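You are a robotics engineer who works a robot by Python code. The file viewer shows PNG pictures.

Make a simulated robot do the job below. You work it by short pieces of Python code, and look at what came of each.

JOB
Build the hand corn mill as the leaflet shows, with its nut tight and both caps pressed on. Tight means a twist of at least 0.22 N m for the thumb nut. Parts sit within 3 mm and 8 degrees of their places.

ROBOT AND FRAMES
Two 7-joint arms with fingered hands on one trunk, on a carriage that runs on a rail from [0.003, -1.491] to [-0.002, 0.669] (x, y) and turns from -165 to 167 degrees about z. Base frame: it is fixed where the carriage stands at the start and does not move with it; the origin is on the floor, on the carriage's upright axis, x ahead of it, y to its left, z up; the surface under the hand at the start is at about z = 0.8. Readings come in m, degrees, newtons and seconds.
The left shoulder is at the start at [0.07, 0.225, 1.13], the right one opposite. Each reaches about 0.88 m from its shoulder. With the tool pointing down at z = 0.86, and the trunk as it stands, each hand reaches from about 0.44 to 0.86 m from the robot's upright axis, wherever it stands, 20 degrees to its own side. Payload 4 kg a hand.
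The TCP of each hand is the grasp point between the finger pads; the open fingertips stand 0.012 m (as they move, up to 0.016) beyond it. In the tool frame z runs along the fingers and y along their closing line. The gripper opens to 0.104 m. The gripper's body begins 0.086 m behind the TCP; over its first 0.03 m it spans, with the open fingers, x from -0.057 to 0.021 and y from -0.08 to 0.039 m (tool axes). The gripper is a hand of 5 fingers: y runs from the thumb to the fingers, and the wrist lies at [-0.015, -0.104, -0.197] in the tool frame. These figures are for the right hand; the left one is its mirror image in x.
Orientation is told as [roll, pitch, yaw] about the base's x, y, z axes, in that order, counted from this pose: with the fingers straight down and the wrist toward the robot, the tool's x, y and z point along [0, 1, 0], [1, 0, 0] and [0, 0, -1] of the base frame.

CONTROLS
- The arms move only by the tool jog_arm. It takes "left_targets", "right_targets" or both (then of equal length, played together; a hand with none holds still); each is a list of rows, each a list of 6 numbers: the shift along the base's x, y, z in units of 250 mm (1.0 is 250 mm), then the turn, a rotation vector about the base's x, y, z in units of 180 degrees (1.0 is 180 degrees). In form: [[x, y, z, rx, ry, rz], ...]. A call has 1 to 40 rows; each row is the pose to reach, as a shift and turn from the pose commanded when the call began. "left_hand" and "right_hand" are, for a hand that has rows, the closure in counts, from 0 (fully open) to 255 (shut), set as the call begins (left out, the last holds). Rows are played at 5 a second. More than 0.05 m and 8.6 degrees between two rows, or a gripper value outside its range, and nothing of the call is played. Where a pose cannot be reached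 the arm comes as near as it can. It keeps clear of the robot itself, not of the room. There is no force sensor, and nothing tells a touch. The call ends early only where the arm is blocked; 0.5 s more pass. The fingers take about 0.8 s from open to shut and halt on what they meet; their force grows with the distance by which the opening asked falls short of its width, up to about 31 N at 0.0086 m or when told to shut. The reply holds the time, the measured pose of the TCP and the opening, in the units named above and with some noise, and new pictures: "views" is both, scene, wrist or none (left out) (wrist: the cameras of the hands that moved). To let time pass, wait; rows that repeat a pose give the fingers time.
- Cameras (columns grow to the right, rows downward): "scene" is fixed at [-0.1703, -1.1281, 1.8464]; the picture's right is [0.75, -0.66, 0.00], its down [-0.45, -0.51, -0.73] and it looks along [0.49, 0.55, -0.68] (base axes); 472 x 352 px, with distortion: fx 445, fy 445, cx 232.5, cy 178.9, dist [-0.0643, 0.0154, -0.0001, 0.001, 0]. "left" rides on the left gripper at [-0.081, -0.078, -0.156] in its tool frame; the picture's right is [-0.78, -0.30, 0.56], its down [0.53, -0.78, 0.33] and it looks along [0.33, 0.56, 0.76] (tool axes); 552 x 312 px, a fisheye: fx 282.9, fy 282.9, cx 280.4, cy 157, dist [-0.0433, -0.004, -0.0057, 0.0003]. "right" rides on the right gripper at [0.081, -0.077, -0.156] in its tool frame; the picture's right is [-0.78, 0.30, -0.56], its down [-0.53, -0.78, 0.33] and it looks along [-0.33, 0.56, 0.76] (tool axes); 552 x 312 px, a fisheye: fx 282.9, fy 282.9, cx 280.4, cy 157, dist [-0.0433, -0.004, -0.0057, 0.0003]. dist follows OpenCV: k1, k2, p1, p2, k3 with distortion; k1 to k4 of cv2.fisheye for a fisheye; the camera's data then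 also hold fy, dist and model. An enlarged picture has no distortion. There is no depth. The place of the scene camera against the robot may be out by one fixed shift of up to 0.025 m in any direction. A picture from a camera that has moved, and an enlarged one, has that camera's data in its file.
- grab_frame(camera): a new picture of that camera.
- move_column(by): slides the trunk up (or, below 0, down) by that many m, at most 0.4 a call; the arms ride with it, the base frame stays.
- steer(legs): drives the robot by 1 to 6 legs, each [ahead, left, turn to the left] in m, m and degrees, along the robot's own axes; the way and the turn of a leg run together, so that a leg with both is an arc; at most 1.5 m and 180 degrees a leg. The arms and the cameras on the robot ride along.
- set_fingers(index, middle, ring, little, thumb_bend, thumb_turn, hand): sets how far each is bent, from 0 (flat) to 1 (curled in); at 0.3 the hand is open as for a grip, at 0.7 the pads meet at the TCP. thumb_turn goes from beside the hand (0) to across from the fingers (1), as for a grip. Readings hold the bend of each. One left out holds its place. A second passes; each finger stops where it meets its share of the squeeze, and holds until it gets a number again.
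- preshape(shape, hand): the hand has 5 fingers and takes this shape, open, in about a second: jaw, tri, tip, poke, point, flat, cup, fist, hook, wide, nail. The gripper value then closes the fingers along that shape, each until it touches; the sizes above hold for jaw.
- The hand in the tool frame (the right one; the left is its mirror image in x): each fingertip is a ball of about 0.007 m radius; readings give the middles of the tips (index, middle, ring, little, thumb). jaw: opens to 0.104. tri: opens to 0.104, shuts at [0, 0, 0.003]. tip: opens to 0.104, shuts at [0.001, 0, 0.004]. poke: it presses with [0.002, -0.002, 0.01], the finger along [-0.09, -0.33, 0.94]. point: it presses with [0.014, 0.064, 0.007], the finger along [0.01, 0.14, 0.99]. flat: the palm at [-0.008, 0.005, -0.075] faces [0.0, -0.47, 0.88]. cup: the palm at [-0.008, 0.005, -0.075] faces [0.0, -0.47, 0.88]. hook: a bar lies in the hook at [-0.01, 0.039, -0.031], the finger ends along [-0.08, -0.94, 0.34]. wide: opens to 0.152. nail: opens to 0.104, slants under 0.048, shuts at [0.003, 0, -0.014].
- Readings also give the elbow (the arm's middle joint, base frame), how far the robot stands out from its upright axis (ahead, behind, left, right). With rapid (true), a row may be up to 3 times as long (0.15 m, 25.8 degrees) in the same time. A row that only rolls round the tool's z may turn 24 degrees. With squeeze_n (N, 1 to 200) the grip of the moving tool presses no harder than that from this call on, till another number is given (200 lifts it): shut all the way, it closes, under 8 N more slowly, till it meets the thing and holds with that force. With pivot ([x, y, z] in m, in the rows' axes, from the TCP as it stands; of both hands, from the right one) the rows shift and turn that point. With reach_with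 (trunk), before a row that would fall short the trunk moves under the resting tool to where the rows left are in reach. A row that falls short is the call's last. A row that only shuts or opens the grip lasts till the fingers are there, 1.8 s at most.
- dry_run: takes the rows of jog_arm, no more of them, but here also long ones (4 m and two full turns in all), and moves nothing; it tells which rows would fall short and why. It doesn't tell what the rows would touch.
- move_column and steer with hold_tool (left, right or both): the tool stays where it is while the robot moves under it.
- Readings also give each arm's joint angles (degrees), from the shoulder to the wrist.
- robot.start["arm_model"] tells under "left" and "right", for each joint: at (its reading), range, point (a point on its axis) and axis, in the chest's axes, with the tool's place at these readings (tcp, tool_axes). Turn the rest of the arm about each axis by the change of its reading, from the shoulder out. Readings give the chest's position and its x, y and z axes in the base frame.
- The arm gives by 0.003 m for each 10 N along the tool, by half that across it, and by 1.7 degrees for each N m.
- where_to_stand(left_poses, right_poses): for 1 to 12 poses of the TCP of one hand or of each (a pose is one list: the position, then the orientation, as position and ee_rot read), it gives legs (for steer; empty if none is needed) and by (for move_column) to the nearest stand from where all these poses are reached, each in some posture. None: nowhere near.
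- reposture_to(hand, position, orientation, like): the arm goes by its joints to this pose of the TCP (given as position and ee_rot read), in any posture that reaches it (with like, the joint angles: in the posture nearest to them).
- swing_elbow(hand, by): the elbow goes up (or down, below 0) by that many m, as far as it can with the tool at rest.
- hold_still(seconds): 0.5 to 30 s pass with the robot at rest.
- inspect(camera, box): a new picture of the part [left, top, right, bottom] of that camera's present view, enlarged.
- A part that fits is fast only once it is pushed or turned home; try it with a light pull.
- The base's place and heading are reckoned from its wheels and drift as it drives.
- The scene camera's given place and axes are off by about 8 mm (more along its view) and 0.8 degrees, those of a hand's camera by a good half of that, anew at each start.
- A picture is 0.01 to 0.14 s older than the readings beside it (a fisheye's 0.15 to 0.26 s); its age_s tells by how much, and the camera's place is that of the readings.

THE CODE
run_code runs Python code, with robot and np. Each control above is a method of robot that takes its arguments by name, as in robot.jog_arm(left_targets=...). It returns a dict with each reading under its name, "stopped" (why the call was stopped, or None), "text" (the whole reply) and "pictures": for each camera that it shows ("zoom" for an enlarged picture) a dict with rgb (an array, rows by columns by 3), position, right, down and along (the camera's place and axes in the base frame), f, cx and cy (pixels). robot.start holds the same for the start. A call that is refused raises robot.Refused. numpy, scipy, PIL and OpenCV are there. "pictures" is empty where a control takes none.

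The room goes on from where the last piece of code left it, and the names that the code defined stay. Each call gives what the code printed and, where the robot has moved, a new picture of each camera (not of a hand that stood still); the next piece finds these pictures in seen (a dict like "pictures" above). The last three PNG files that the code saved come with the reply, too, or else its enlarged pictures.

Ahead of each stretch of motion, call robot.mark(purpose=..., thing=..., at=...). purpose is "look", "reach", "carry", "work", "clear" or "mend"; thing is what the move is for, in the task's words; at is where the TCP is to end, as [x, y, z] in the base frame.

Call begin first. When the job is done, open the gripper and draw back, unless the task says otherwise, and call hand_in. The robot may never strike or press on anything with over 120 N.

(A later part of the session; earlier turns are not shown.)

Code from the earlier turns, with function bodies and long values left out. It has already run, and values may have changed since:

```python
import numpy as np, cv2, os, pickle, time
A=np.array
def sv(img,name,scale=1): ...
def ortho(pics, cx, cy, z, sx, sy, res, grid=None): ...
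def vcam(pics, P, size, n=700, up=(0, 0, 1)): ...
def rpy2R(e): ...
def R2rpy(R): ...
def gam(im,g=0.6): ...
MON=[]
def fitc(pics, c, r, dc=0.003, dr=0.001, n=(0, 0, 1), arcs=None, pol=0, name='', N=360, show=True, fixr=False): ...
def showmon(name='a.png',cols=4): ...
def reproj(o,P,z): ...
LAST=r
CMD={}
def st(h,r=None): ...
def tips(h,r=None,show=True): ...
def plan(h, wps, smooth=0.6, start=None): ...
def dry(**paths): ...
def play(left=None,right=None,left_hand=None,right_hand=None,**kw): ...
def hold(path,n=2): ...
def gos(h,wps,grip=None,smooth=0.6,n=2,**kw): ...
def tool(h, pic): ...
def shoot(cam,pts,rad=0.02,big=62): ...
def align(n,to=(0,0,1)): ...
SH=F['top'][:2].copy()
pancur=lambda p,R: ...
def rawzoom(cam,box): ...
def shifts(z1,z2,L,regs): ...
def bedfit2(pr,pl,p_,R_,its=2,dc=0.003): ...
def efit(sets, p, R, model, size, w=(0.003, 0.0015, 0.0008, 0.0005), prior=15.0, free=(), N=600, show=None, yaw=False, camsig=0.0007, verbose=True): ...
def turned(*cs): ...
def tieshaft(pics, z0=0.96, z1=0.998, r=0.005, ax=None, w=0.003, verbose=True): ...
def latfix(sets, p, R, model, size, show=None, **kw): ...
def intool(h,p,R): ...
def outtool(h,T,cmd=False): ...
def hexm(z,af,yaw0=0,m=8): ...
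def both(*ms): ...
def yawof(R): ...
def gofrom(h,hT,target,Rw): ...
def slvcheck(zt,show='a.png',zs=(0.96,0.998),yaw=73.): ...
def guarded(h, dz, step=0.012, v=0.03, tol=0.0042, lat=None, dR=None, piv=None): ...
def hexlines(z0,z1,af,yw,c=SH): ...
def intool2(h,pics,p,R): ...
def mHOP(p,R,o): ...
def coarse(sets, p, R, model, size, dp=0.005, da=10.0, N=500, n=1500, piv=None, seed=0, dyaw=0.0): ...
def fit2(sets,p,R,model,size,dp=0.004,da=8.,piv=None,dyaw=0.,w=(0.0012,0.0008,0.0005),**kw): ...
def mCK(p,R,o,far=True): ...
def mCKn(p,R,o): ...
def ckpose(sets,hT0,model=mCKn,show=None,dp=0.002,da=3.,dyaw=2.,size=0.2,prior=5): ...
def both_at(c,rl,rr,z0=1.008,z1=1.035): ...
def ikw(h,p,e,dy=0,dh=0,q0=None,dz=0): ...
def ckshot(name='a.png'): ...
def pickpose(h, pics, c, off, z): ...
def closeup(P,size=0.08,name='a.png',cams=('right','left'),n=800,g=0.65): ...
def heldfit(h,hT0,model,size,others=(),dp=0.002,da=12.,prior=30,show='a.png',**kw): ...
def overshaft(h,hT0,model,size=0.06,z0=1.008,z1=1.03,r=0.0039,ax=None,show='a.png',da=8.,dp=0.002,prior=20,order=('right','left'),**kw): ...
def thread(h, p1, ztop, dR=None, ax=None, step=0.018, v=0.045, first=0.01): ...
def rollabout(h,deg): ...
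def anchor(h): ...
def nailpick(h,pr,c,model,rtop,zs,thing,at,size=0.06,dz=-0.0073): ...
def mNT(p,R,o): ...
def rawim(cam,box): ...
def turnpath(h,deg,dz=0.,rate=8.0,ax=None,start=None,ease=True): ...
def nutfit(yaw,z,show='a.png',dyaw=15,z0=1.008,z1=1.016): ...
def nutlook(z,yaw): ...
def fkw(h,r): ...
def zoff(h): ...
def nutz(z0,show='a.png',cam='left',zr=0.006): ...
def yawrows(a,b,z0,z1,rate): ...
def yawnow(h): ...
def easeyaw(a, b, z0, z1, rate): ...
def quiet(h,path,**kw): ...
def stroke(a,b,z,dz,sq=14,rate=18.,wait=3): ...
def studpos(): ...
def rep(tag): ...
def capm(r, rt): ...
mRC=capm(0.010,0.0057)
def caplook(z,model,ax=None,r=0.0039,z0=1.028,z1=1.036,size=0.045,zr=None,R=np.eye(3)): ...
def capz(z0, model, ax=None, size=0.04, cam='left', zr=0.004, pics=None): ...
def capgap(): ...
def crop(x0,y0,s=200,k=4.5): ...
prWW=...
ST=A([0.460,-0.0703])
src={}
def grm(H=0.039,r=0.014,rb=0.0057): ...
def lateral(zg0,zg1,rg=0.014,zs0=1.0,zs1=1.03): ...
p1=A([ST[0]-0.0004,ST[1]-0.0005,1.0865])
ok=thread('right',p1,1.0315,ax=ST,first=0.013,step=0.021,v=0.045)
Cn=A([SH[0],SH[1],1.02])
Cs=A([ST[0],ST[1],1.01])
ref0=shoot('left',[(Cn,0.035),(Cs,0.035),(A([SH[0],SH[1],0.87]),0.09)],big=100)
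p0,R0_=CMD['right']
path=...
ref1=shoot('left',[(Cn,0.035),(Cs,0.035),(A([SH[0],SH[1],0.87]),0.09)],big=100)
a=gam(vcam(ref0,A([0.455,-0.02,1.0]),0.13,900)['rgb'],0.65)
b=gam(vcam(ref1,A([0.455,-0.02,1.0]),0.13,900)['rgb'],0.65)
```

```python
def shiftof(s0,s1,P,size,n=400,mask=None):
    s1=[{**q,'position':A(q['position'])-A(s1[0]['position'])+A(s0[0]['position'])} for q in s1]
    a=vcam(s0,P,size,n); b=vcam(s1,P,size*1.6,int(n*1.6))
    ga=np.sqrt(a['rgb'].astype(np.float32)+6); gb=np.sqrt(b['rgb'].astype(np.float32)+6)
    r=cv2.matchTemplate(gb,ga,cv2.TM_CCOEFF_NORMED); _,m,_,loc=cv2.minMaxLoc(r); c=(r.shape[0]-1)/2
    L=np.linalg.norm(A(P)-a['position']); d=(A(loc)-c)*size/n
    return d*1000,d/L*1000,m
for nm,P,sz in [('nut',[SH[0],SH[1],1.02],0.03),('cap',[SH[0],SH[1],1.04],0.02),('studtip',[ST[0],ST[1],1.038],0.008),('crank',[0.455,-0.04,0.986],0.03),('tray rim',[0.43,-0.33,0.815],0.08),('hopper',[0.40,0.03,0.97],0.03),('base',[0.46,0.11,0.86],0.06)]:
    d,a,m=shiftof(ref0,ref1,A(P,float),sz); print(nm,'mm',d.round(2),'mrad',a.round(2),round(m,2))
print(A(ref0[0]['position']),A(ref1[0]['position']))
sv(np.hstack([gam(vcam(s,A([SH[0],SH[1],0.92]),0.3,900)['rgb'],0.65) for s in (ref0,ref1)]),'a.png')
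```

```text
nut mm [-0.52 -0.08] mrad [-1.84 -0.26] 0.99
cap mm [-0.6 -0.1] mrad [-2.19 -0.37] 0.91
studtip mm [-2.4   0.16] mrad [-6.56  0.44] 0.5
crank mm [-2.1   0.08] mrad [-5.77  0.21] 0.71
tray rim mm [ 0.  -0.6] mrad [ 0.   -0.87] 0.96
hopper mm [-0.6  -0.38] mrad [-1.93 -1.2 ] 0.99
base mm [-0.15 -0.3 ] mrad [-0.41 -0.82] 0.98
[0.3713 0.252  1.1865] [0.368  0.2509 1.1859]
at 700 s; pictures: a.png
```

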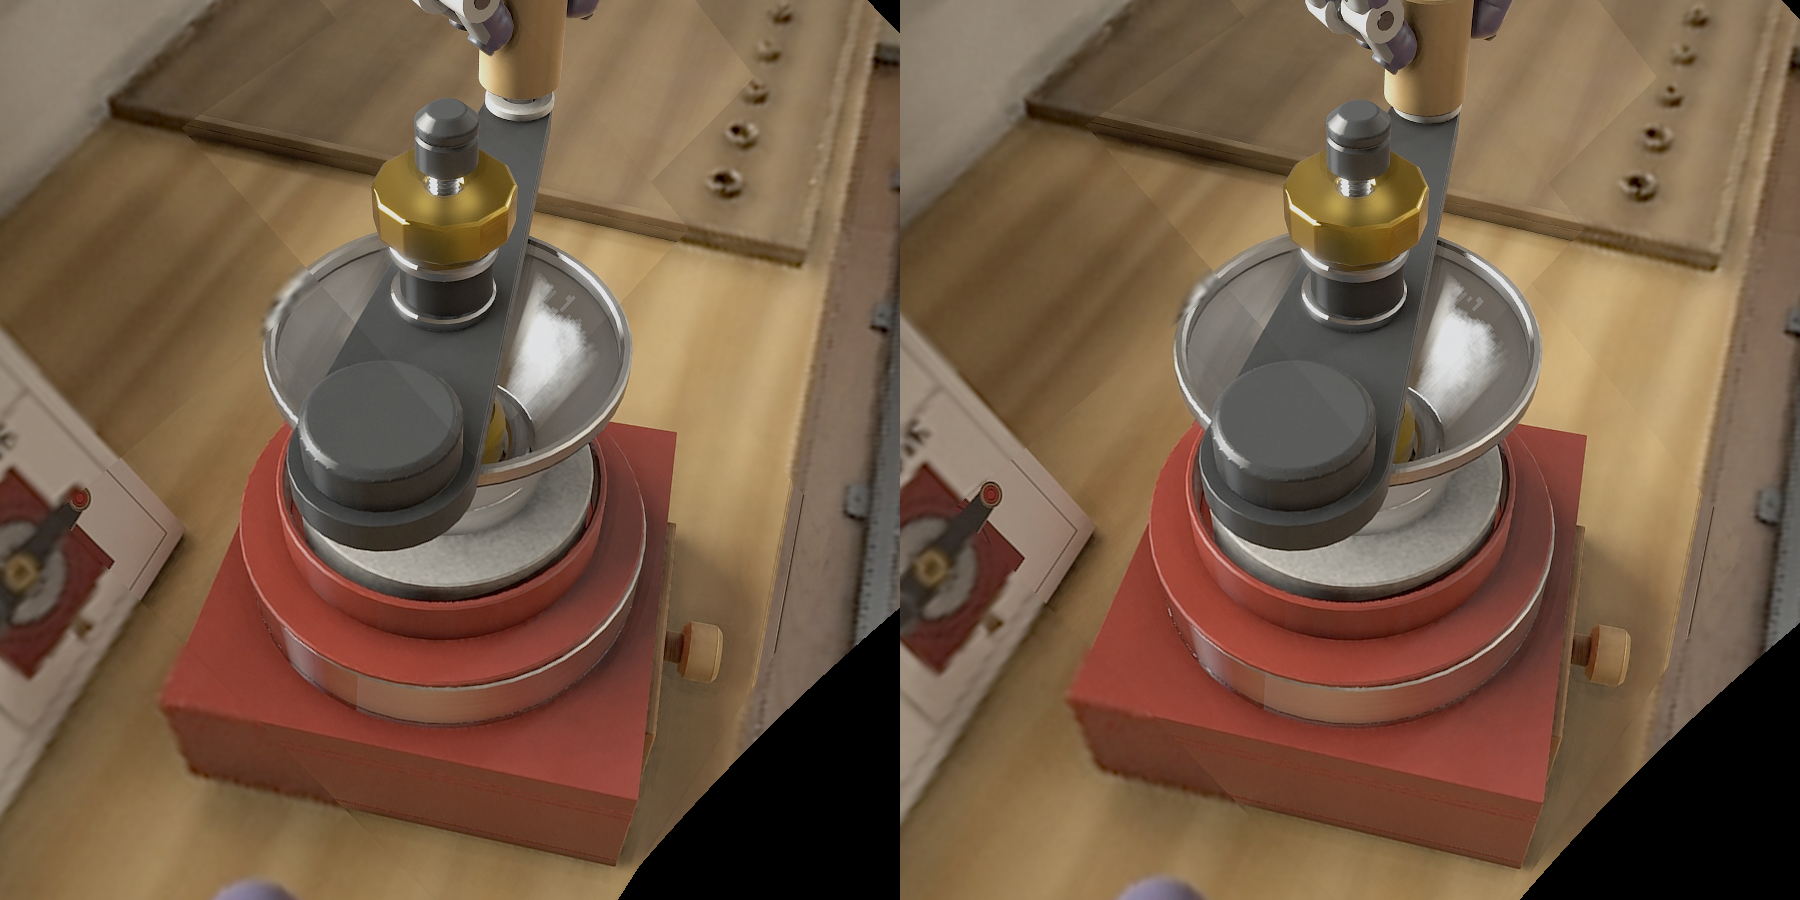

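```python
p0,R0_=CMD['right']
path=hold(plan('right',[(p0+A([0.0022,0.0004,0.002]),None,0.008)],smooth=0.2),3)
quiet('right',path); st('right'); tips('right'); print(zoff('right'))
def moved(ref,name='a.png'):
    s=shoot('left',[(Cn,0.035),(Cs,0.035),(A([SH[0],SH[1],0.87]),0.09)],big=100)
    for nm,P,sz in [('nut',[SH[0],SH[1],1.02],0.03),('cap',[SH[0],SH[1],1.04],0.02),('washer',[ST[0]-0.004,ST[1]+0.012,0.9865],0.012),('weight',[0.445,0.085,0.995],0.04),('tray rim',[0.43,-0.33,0.815],0.08),('hopper',[0.40,0.03,0.97],0.03),('base',[0.46,0.11,0.86],0.06)]:
        d,a,m=shiftof(ref,s,A(P,float),sz); print(nm,'mm',d.round(2),'mrad',a.round(2),round(m,2))
    s2=[{**q,'position':A(ref[0]['position'])} for q in s]
    sv(np.hstack([gam(vcam(x,A([0.455,-0.02,1.0]),0.13,900)['rgb'],0.65) for x in (ref,s2)]),name); return s
ref2=moved(ref0)
```

```text
right t 701.0 [0.4668, -0.0693, 1.0184] [0.9, -1.7, 45.3] open 0.019 off mm [-2.5 -1.8  0.9] deg [ 0.2 -0.   0.3] q [84.2, 19.2, -82.4, 111.4, 55.8, -74.2, 57.0] elbow [0.4336, -0.4754, 1.1734] chest z 1.204
right tri bend [0.64, 0.64, 1.0, 1.0, 0.61, 1.0] tips mm [[8.4, 14.6, 4.3], [-8.6, 14.6, 4.0], [-25.5, -4.5, -65.0], [-36.9, -6.6, -70.3], [0.4, -19.3, 2.9]]
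[-2.0396 -2.2076  1.3192]
nut mm [-0.52  0.15] mrad [-1.84  0.53] 0.99
cap mm [-0.6   0.15] mrad [-2.19  0.55] 0.87
washer mm [-2.79 -0.48] mrad [-7.37 -1.27] 0.38
weight mm [1.2 0.1] mrad [4.54 0.38] 0.93
tray rim mm [ 0.2 -0.4] mrad [ 0.29 -0.58] 0.95
hopper mm [-0.68 -0.15] mrad [-2.17 -0.48] 0.99
base mm [-0.3  -0.15] mrad [-0.82 -0.41] 0.98
at 701 s; pictures: scene, a.png
```

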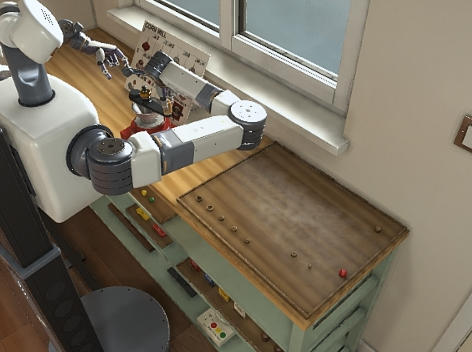

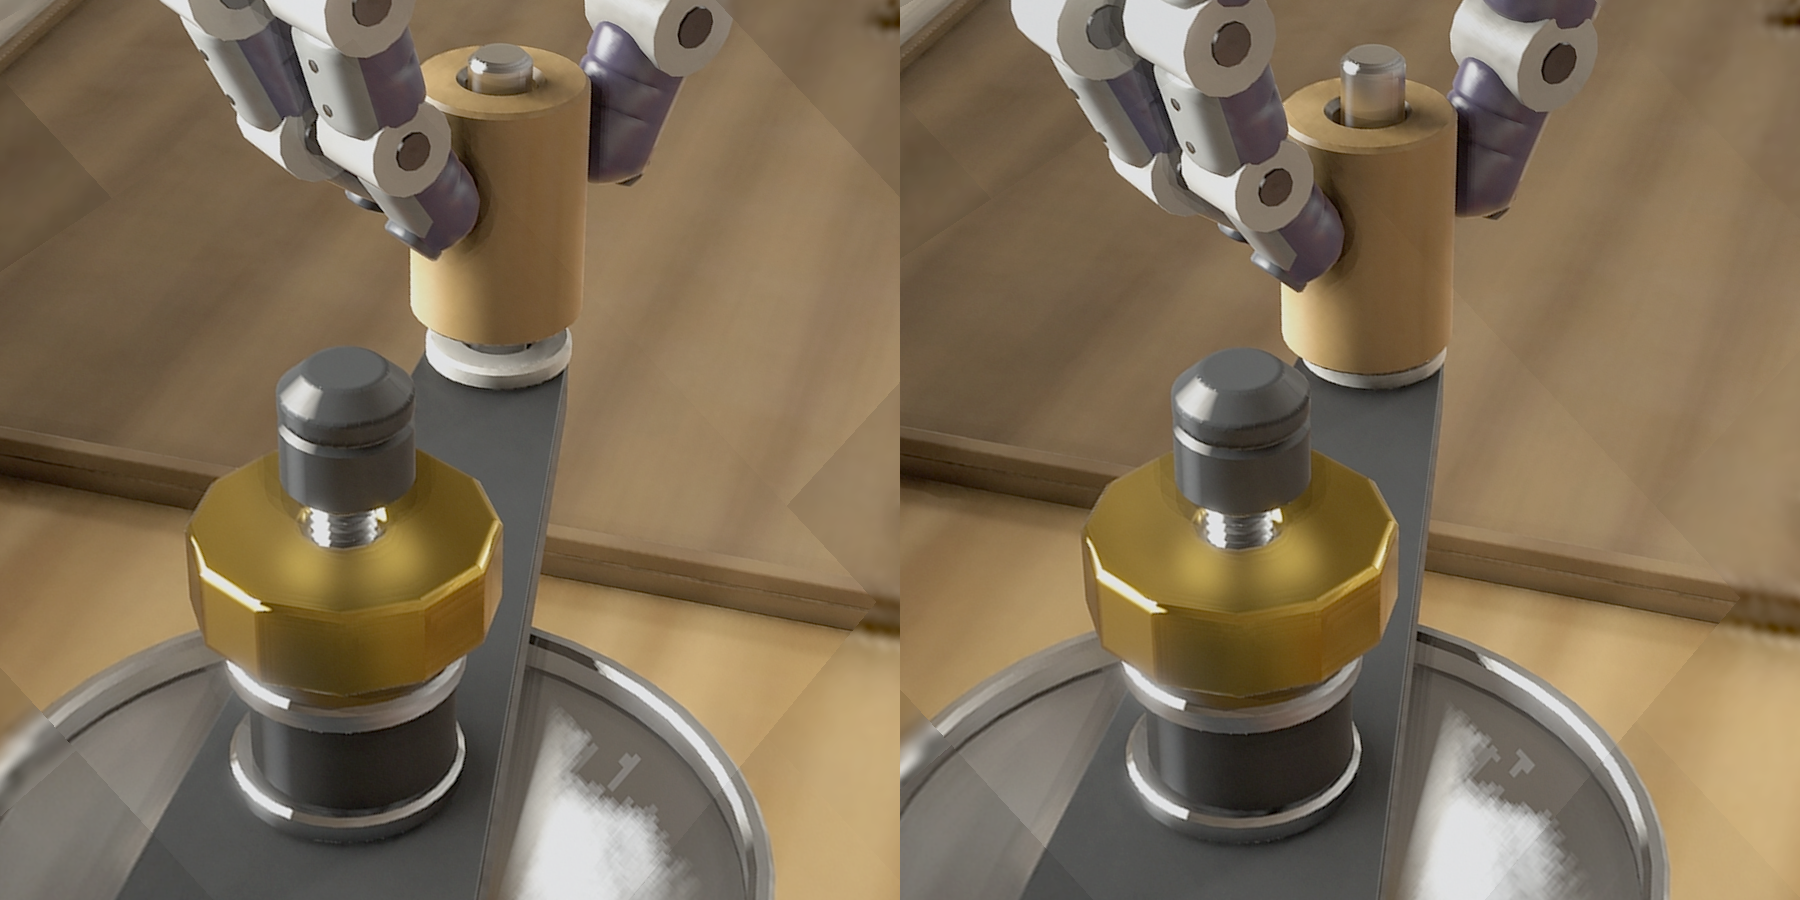

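```python
p0,R0_=CMD['right']; pb=p0+A([-0.002,-0.001,0])
RC=A([0.512,-0.797,0.8236])
wps=[(pb+A([0,0,0.045]),None,0.10),(A([0.478,-0.09,1.078]),(0,-1,40),0.15),(A([0.51,-0.19,1.065]),(0,0,31),0.22),(A([0.515,-0.45,0.965]),(0,0,17),0.25),(A([0.513,-0.765,0.885]),(0,-1.2,6),0.24),(A([0.512,-0.795,0.858]),(0,-1.2,6),0.1)]
path=[(pb,R0_)]*2+hold(plan('right',wps,start=(pb,R0_)),4); print(len(path))
if dry(right=path):
    robot.mark(purpose='clear',thing='wooden grip',at=[0.478,-0.09,1.078])
    play(right=path[:7],right_hand=145)
    robot.mark(purpose='reach',thing='red cap',at=[0.512,-0.797,0.8205])
    play(right=path[7:]); tips('right')
    ref3=moved(ref0,'b.png')
    prRC=shoot('right',[(RC,0.03)],big=100)
    p,R=fit2([prRC],RC,np.eye(3),mRC,0.07,dp=0.005,da=0.1,prior=0.1,show='a.png'); print(reproj(prRC[0]['position'],p,0.8236))
```

```text
29
dry right 29 every row is in reach
right t 703.1 [0.4855, -0.1102, 1.0739] [0.3, -1.1, 39.3] open 0.0449 off mm [ 2.7 -2.   3.8] deg [ 0.2 -0.1  0.1] q [89.1, 23.9, -77.1, 113.3, 62.3, -80.8, 57.7] elbow [0.4353, -0.504, 1.2013] chest z 1.2026
right t 707.5 [0.5116, -0.7976, 0.8598] [0.0, -1.4, 5.9] open 0.0446 off mm [-0.4 -2.6  1.8] deg [ 0.  -0.2 -0.1] q [62.6, 96.9, -92.5, 83.9, 117.1, -24.5, -28.7] elbow [0.1257, -0.769, 1.2112] chest z 1.199
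right tri bend [0.53, 0.53, 0.95, 0.96, 0.53, 1.0] tips mm [[9.1, 29.3, 4.3], [-8.8, 28.6, 4.0], [-25.6, -7.0, -56.3], [-37.4, -8.4, -61.9], [0.0, -30.9, 3.8]]
nut mm [ 0.22 -0.22] mrad [ 0.79 -0.79] 0.96
cap mm [ 0.15 -0.25] mrad [ 0.55 -0.91] 0.87
washer mm [-3.6  -0.63] mrad [-9.5  -1.66] 0.37
weight mm [ 1.7 -0.2] mrad [ 6.43 -0.76] 0.94
tray rim mm [ 0.4 -0.8] mrad [ 0.58 -1.15] 0.95
hopper mm [ 0.08 -0.38] mrad [ 0.24 -1.2 ] 0.99
base mm [ 0.3 -0.3] mrad [ 0.82 -0.82] 0.98
coarse [ 0.5132 -0.7954  0.8272] [0.001 0.    1.   ] score 0.609
efit p [ 0.513  -0.7952  0.8276] rpy [0.  0.1 0. ] axis [ 0.001 -0.     1.   ] sd [0.3 0.2 0.6] [0.1 0.1 0. ] cam shift mm [] n 164
[ 0.515  -0.7967  0.8236]
at 708 s; pictures: scene, right, b.png, a.png
```

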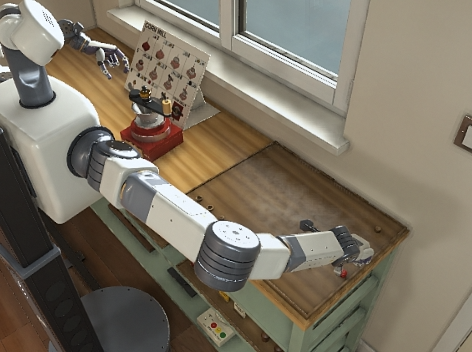

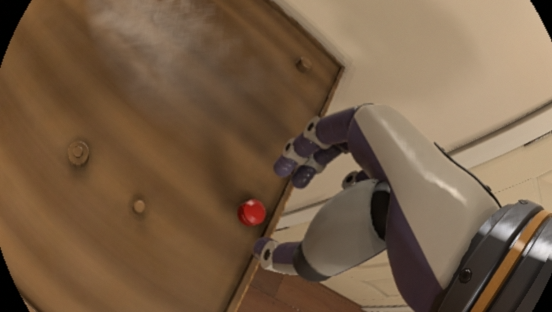

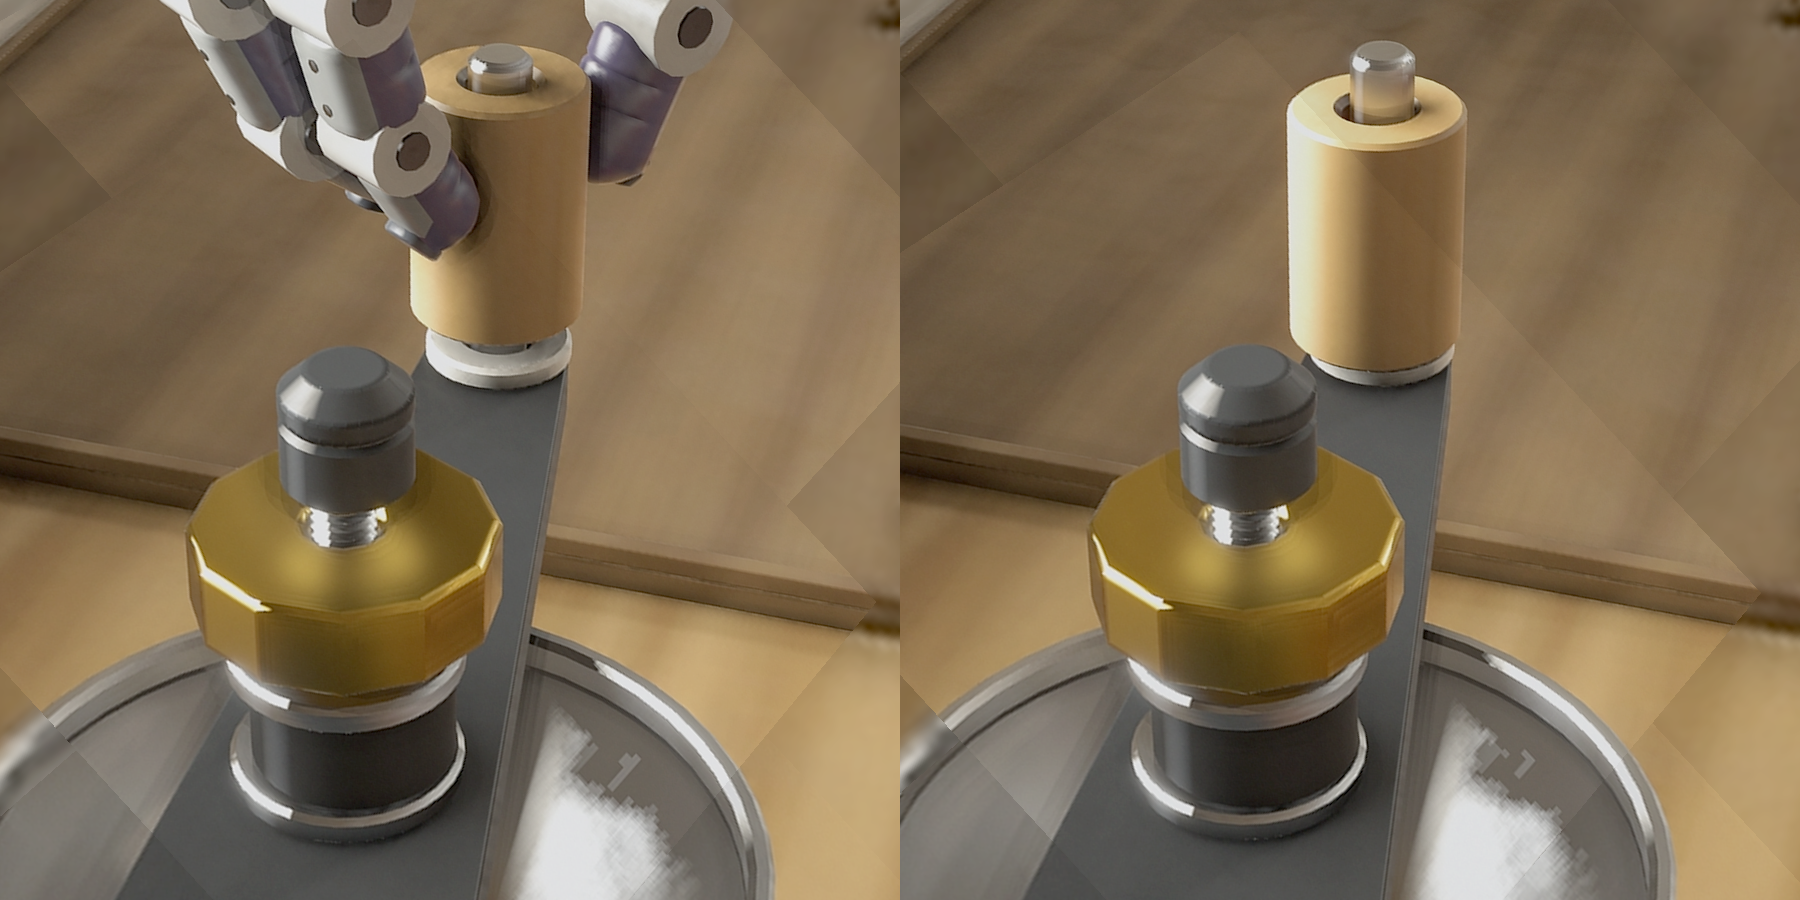

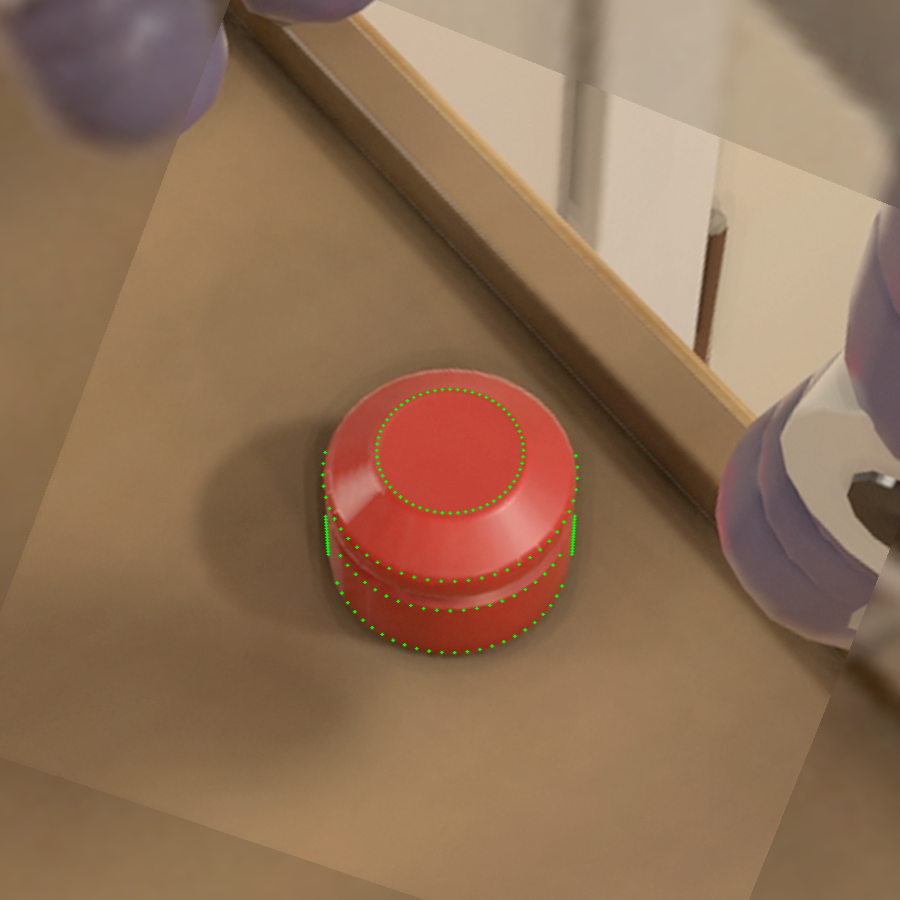

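```python
sL=shoot('left',[(RC-A([0,0,0.007]),0.02)],big=100)
pt_,Rt_=tool('right',prRC[0]); print('tool by picture',pt_,R2rpy(Rt_),'fk',fkw('right',LAST)[0],'zoff',zoff('right'))
im=ortho(prRC,0.515,-0.80,0.8155,0.10,0.08,0.0001,grid=0.01)
c=reproj(prRC[0]['position'],p,0.8236)
b=gam(vcam(sL,RC-A([0,0,0.007]),0.05,1000)['rgb'],0.7)
sv(np.hstack([gam(im,0.7),b]),'a.png')
for z in (0.8236,0.8256,0.8276):
    print(z,reproj(prRC[0]['position'],p,z))
try:
    f=fitc(prWW,A([0.514,-0.7965,0.8236]),0.0057,0.004,0.0005); print(f['c'],f['r'],f['q'],f['o'])
except Exception as e: print(e)
```

```text
tool by picture [ 0.5101 -0.7972  0.8612] [-0.0112 -1.4599  5.9752] fk [ 0.512  -0.7954  0.86  ] zoff [-0.1857 -1.5132  1.9038]
0.8236 [ 0.515  -0.7967  0.8236]
0.8256 [ 0.514  -0.796   0.8256]
0.8276 [ 0.513  -0.7952  0.8276]
[ 0.51   -0.7966  0.8236] 0.005135668111559813 0.2833333333333333 [ 0.4644 -0.6766  0.9829]
at 708 s; pictures: a.png
```

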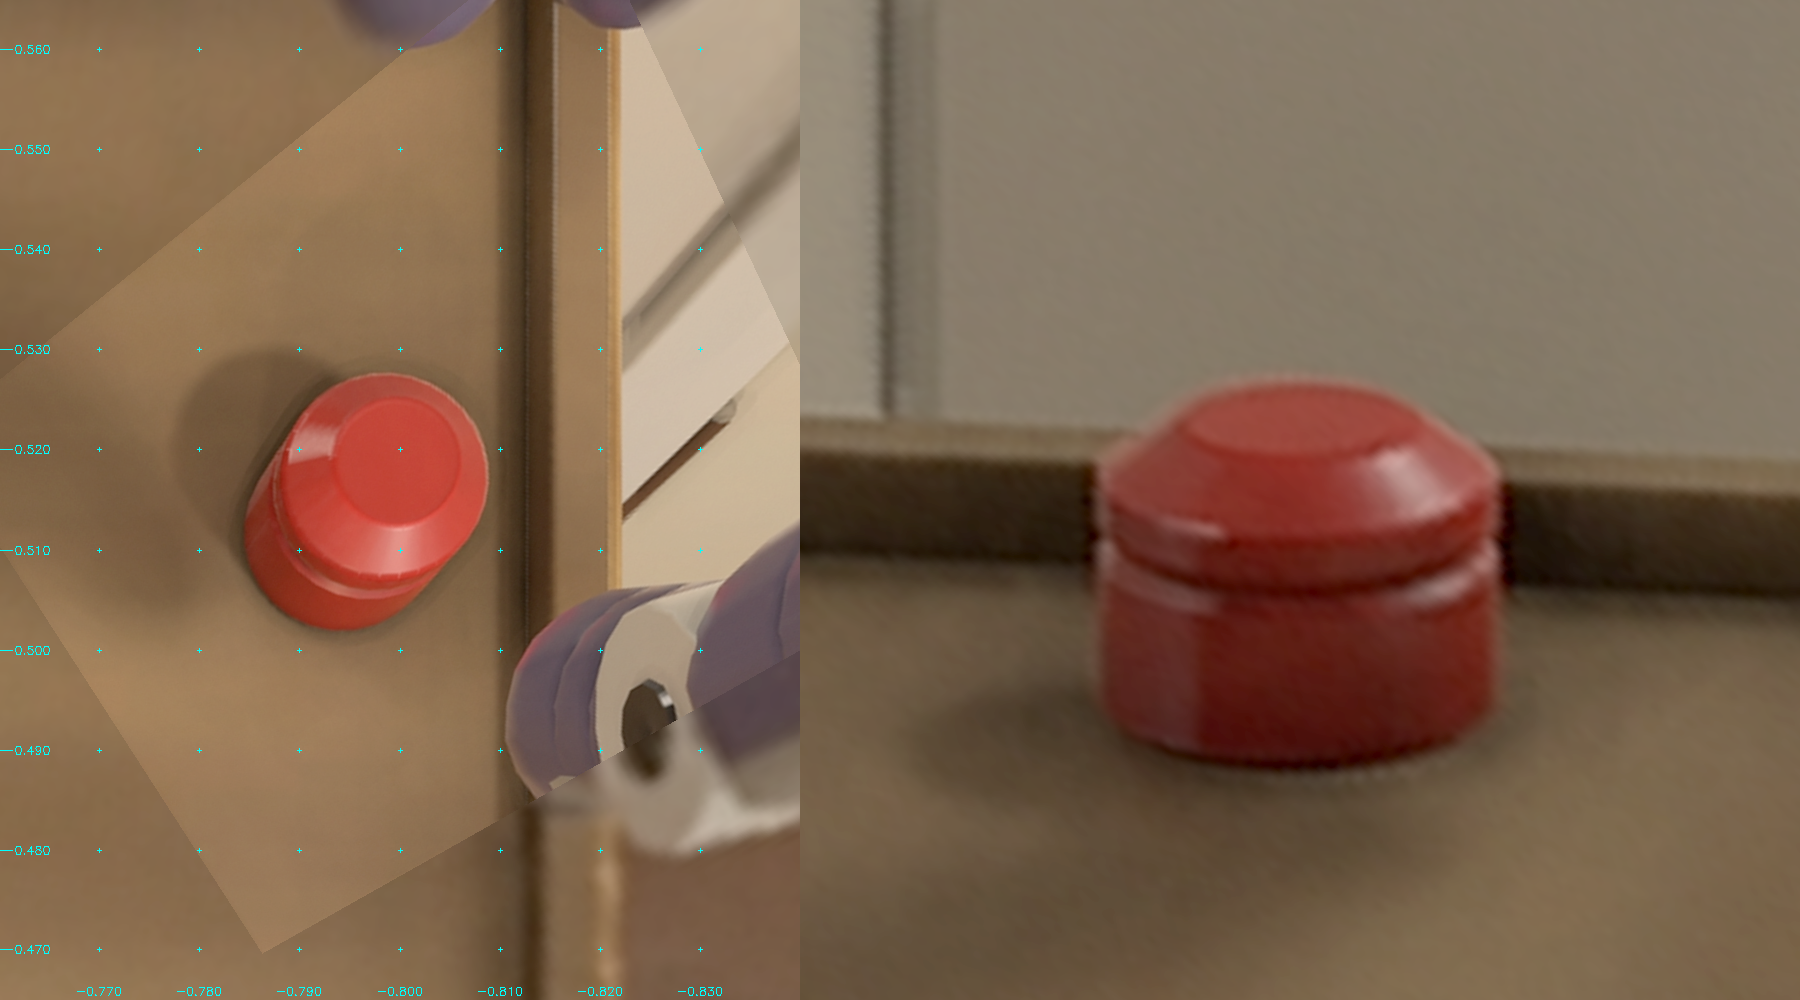

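```python
p0,R0_=CMD['right']; pg=A([p0[0]+0.0038,p0[1]+0.0008,0.8200]); Rg=rpy2R((0,-1.2,9))
path=hold(plan('right',[(A([pg[0],pg[1],0.843]),Rg,0.05),(pg,None,0.04)],smooth=0.4),4)
if dry(right=path):
    play(right=path,right_hand=168); tips('right'); print(zoff('right'))
    q=shoot('right',[(RC,0.03)],big=100); pt_,Rt_=tool('right',q[0]); zt=0.8236+pt_[2]-(CMD['right'][0][2]+zoff('right')[2]/1000)
    p,R=fit2([q],A([0.5145,-0.7965,zt]),np.eye(3),mRC,0.06,dp=0.003,da=0.1,prior=0.1,show='b.png'); print('in tool by size',(intool2('right',q,p,R)[0]*1000).round(1)); p=reproj(q[0]['position'],p,zt)
    hRC=intool2('right',q,p,np.eye(3)); print('in tool',(hRC[0]*1000).round(1))
    S=closeup(A([0.5145,-0.7965,0.82]),0.08)
```

```text
dry right 11 every row is in reach
right t 709.8 [0.5152, -0.7964, 0.8214] [0.1, -1.3, 9.0] open 0.0352 off mm [-0.6 -2.2  1.4] deg [ 0.1 -0.1  0. ] q [62.0, 92.3, -97.5, 78.4, 130.9, -21.7, -44.0] elbow [0.1512, -0.7657, 1.1959] chest z 1.199
right tri bend [0.56, 0.56, 0.95, 0.96, 0.57, 1.0] tips mm [[8.9, 25.3, 4.5], [-8.8, 24.4, 5.0], [-25.5, -7.5, -55.1], [-35.2, -7.3, -62.0], [0.5, -25.9, 3.0]]
[ 0.0043 -1.2427  1.2597]
coarse [ 0.5125 -0.7955  0.8245] [0.002 0.    1.   ] score 0.605
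efit p [ 0.5123 -0.7954  0.8247] rpy [0.  0.1 0. ] axis [ 0.003 -0.     1.   ] sd [0.3 0.2 0.5] [0.1 0.1 0. ] cam shift mm [] n 157
in tool by size [ 0.6 -2.2 -4.7]
in tool [-0.7 -1.  -2.4]
at 710 s; pictures: scene, right, b.png, a.png
```

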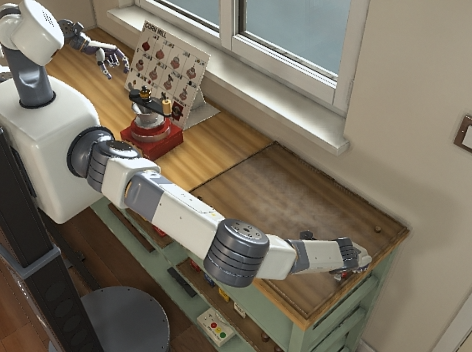

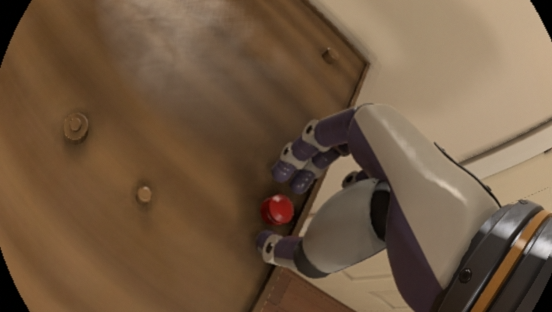

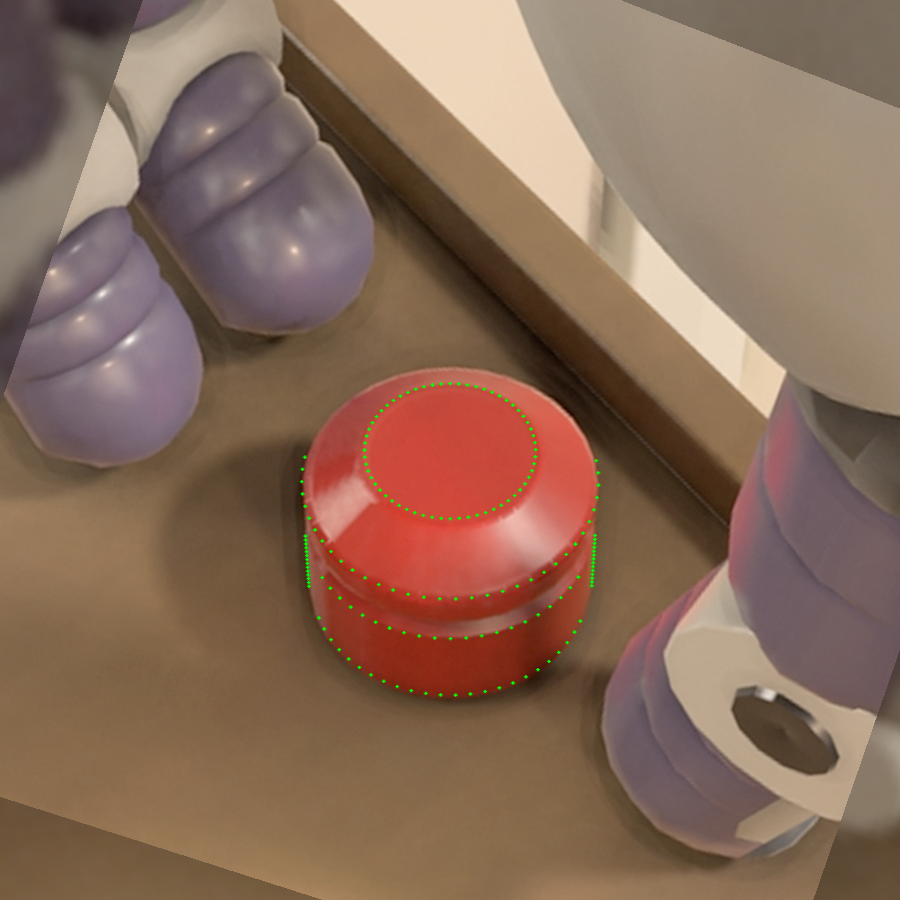

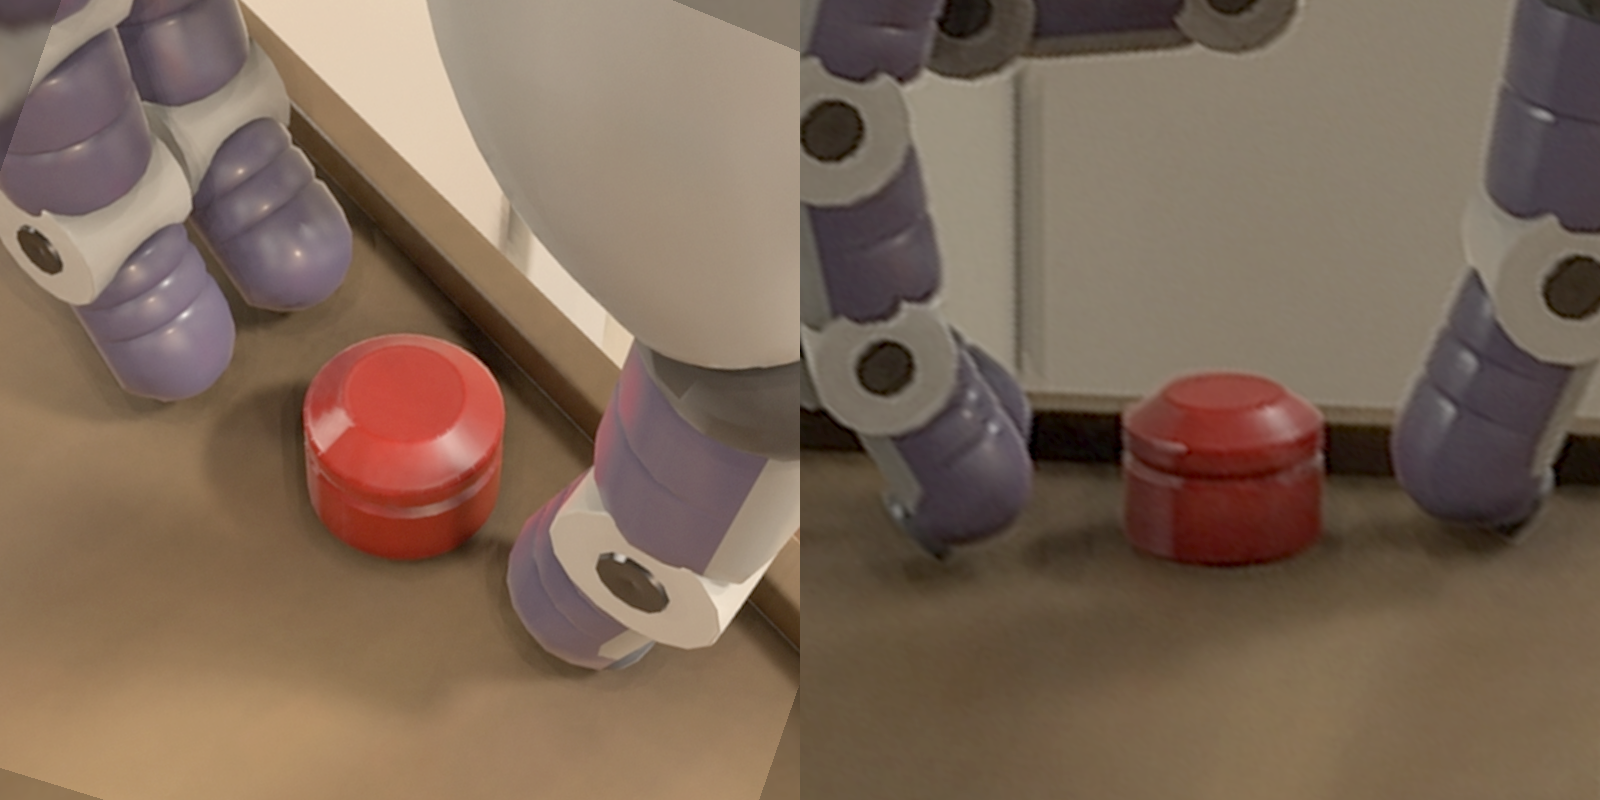

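```python
p0,R0_=CMD['right']; p1=p0+R0_@A([0,-0.0008,0])+A([0,0,0.0003])
play(right=[(p1,R0_)]*5,right_hand=255,squeeze_n=9); tips('right')
robot.mark(purpose='carry',thing='red cap',at=[0.4631,-0.07,1.043])
gos('right',[(p1+A([0,0,0.016]),None,0.04),(p1+A([0,0.004,0.04]),None,0.07)],n=2,smooth=0.4); tips('right')
p,R,hRC,S=heldfit('right',(A([0.0,-0.001,-0.0035]),hRC[1]),mRC,0.06,da=6,show='b.png')
S=closeup(p-A([0,0,0.005]),0.08)
```

```text
right t 712.2 [0.5148, -0.795, 0.821] [0.1, -1.3, 8.9] open 0.0136 off mm [-0.2 -0.7  0.7] deg [ 0.1 -0.1 -0.1] q [61.9, 92.5, -97.5, 78.6, 131.1, -21.5, -44.1] elbow [0.1499, -0.7651, 1.1936] chest z 1.199
right tri bend [0.65, 0.66, 1.0, 1.0, 0.65, 1.0] tips mm [[8.9, 13.2, 4.2], [-7.7, 12.7, 2.4], [-24.7, -5.9, -63.3], [-35.5, -7.3, -69.1], [0.1, -13.9, 3.4]]
right t 713.9 [0.5153, -0.7924, 0.8623] [0.0, -1.4, 9.0] open 0.0135 off mm [ 0.3 -2.1  2. ] deg [ 0.  -0.2 -0. ] q [62.8, 96.1, -91.8, 82.5, 120.6, -26.5, -34.3] elbow [0.1316, -0.7662, 1.2064] chest z 1.199
right tri bend [0.65, 0.66, 1.0, 1.0, 0.65, 1.0] tips mm [[8.9, 13.2, 4.2], [-7.7, 12.7, 2.4], [-25.9, -5.0, -65.1], [-37.0, -4.9, -71.0], [0.1, -13.9, 3.4]]
coarse [ 0.5158 -0.7914  0.8656] [0.04  0.032 0.999] score 0.402
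efit p [ 0.515  -0.7911  0.8665] rpy [-1.9  0.2  0. ] axis [0.004 0.033 0.999] sd [0.4 0.3 0.6] [0.5 0.6 0.1] cam shift mm [] n 128
in tool [ 1.4 -0.2 -5.6] axis [ 0.032  0.033 -0.999] tilt 1.9
at 714 s; pictures: scene, right, b.png, a.png
```

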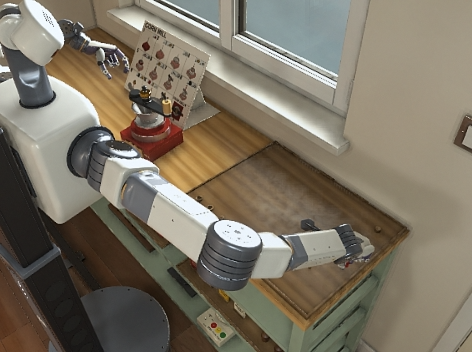

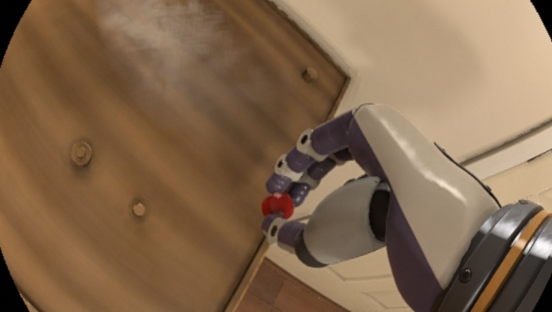

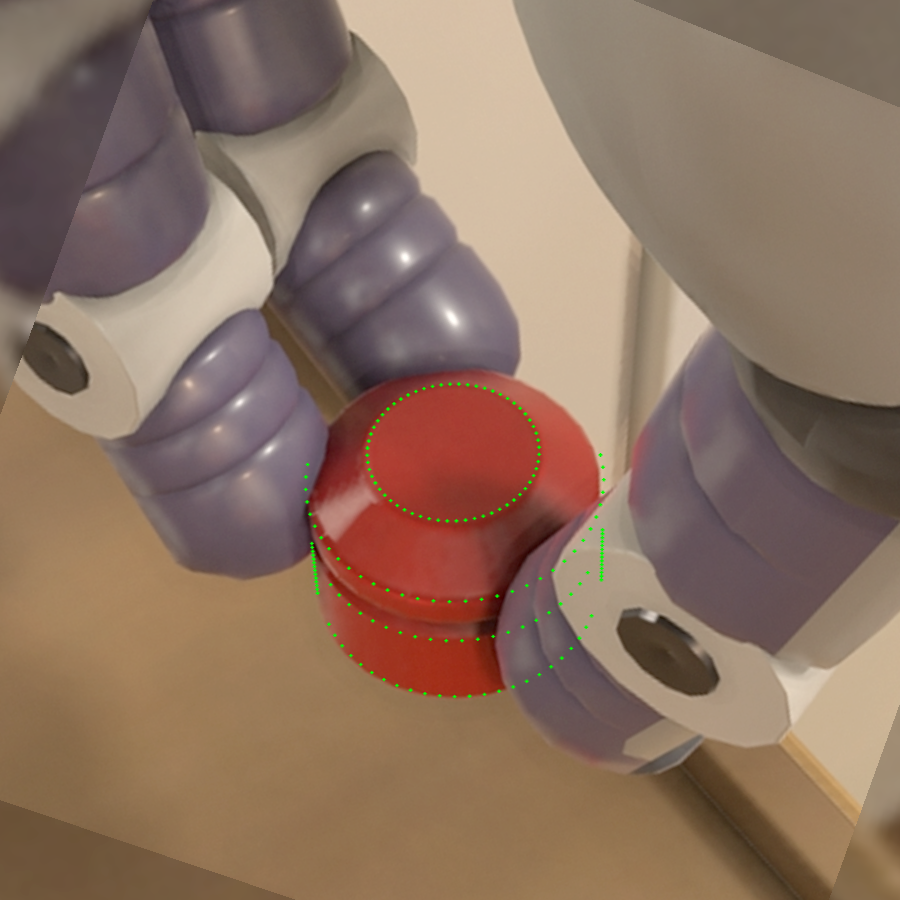

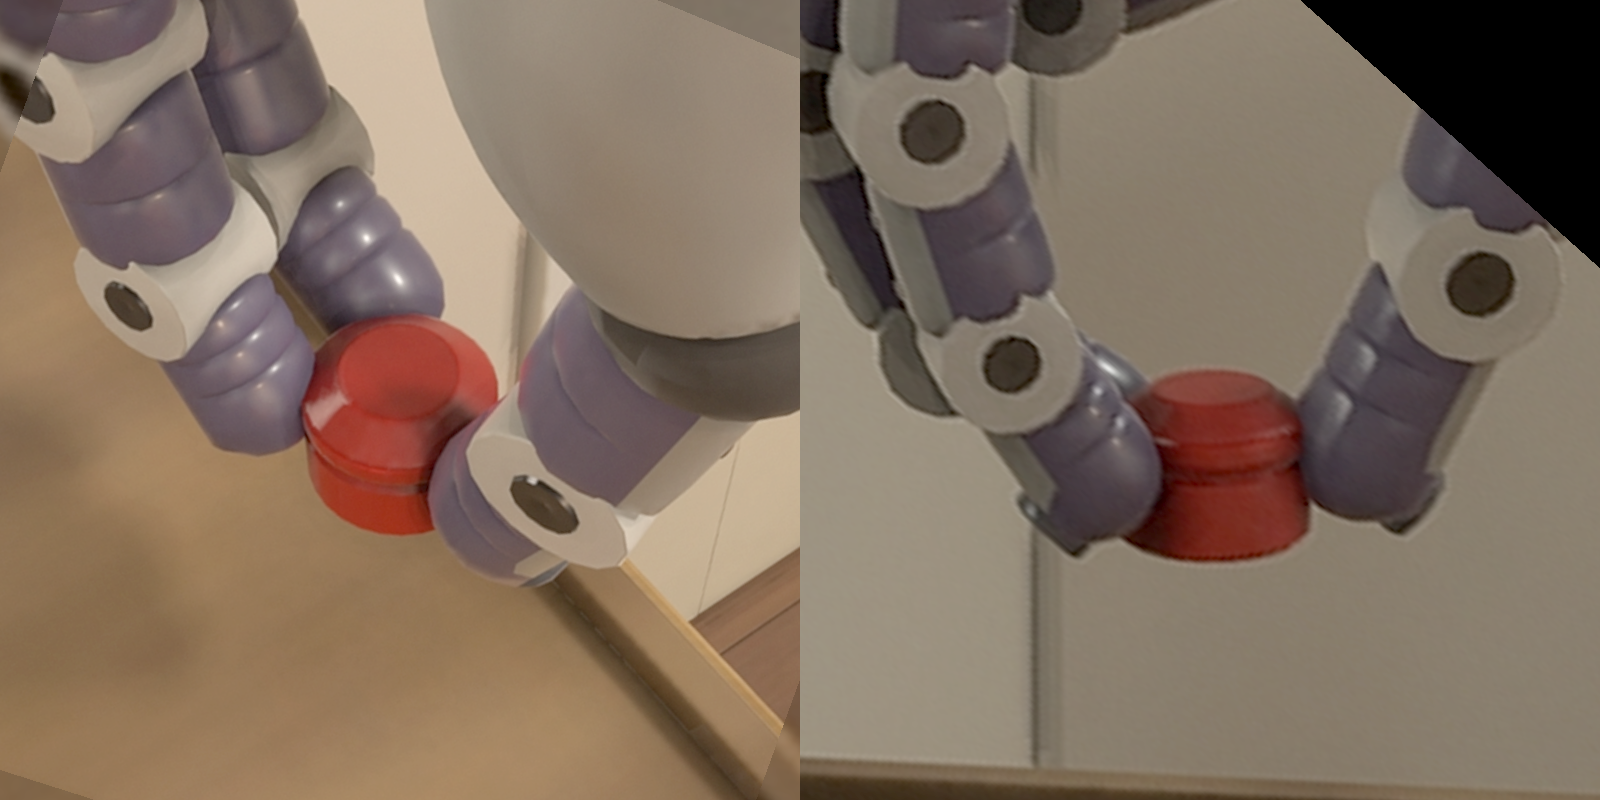

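```python
ST=A([0.4631,-0.0700])
hRC=(A([0.0003,0.0009,-0.0034]),hRC[1])
Rg=rpy2R((0,-1.2,30)); Rg=align(Rg@(0.7*hRC[1][:,2]+0.3*A([0,0.024,-1])))@Rg; print(R2rpy(Rg))
top=A([ST[0],ST[1],1.0605]); pg=top-Rg@hRC[0]+A([0.0008,0.0008,0]); print(pg)
wps=[(A([0.515,-0.72,0.895]),(0,-1,10),0.2),(A([0.515,-0.45,0.975]),(0,0,18),0.25),(A([0.505,-0.19,1.07]),(0,0,26),0.22),(pg+A([0,-0.005,0.016]),Rg,0.15),(pg,Rg,0.04)]
path=hold(plan('right',wps),4); print(len(path))
if dry(right=path):
    play(right=path); tips('right'); print(zoff('right'))
    S=closeup(A([ST[0],ST[1],1.042]),0.06)
```

```text
[ 1.2754 -1.7412 29.9673]
[ 0.4633 -0.0698  1.0571]
28
dry right 28 every row is in reach
right t 719.6 [0.4619, -0.0714, 1.0583] [1.2, -1.9, 30.0] open 0.0136 off mm [-1.4 -1.6  1.2] deg [ 0.  -0.2  0. ] q [85.4, 14.6, -76.6, 112.7, 53.5, -90.3, 71.4] elbow [0.4424, -0.4494, 1.183] chest z 1.2014
right tri bend [0.66, 0.66, 1.0, 1.0, 0.65, 1.0] tips mm [[7.8, 12.9, 4.0], [-9.0, 13.3, 2.9], [-24.6, -4.6, -65.1], [-37.0, -4.9, -71.0], [0.3, -14.1, 2.1]]
[-1.1582 -1.3306  1.1576]
at 720 s; pictures: scene, right, a.png
```

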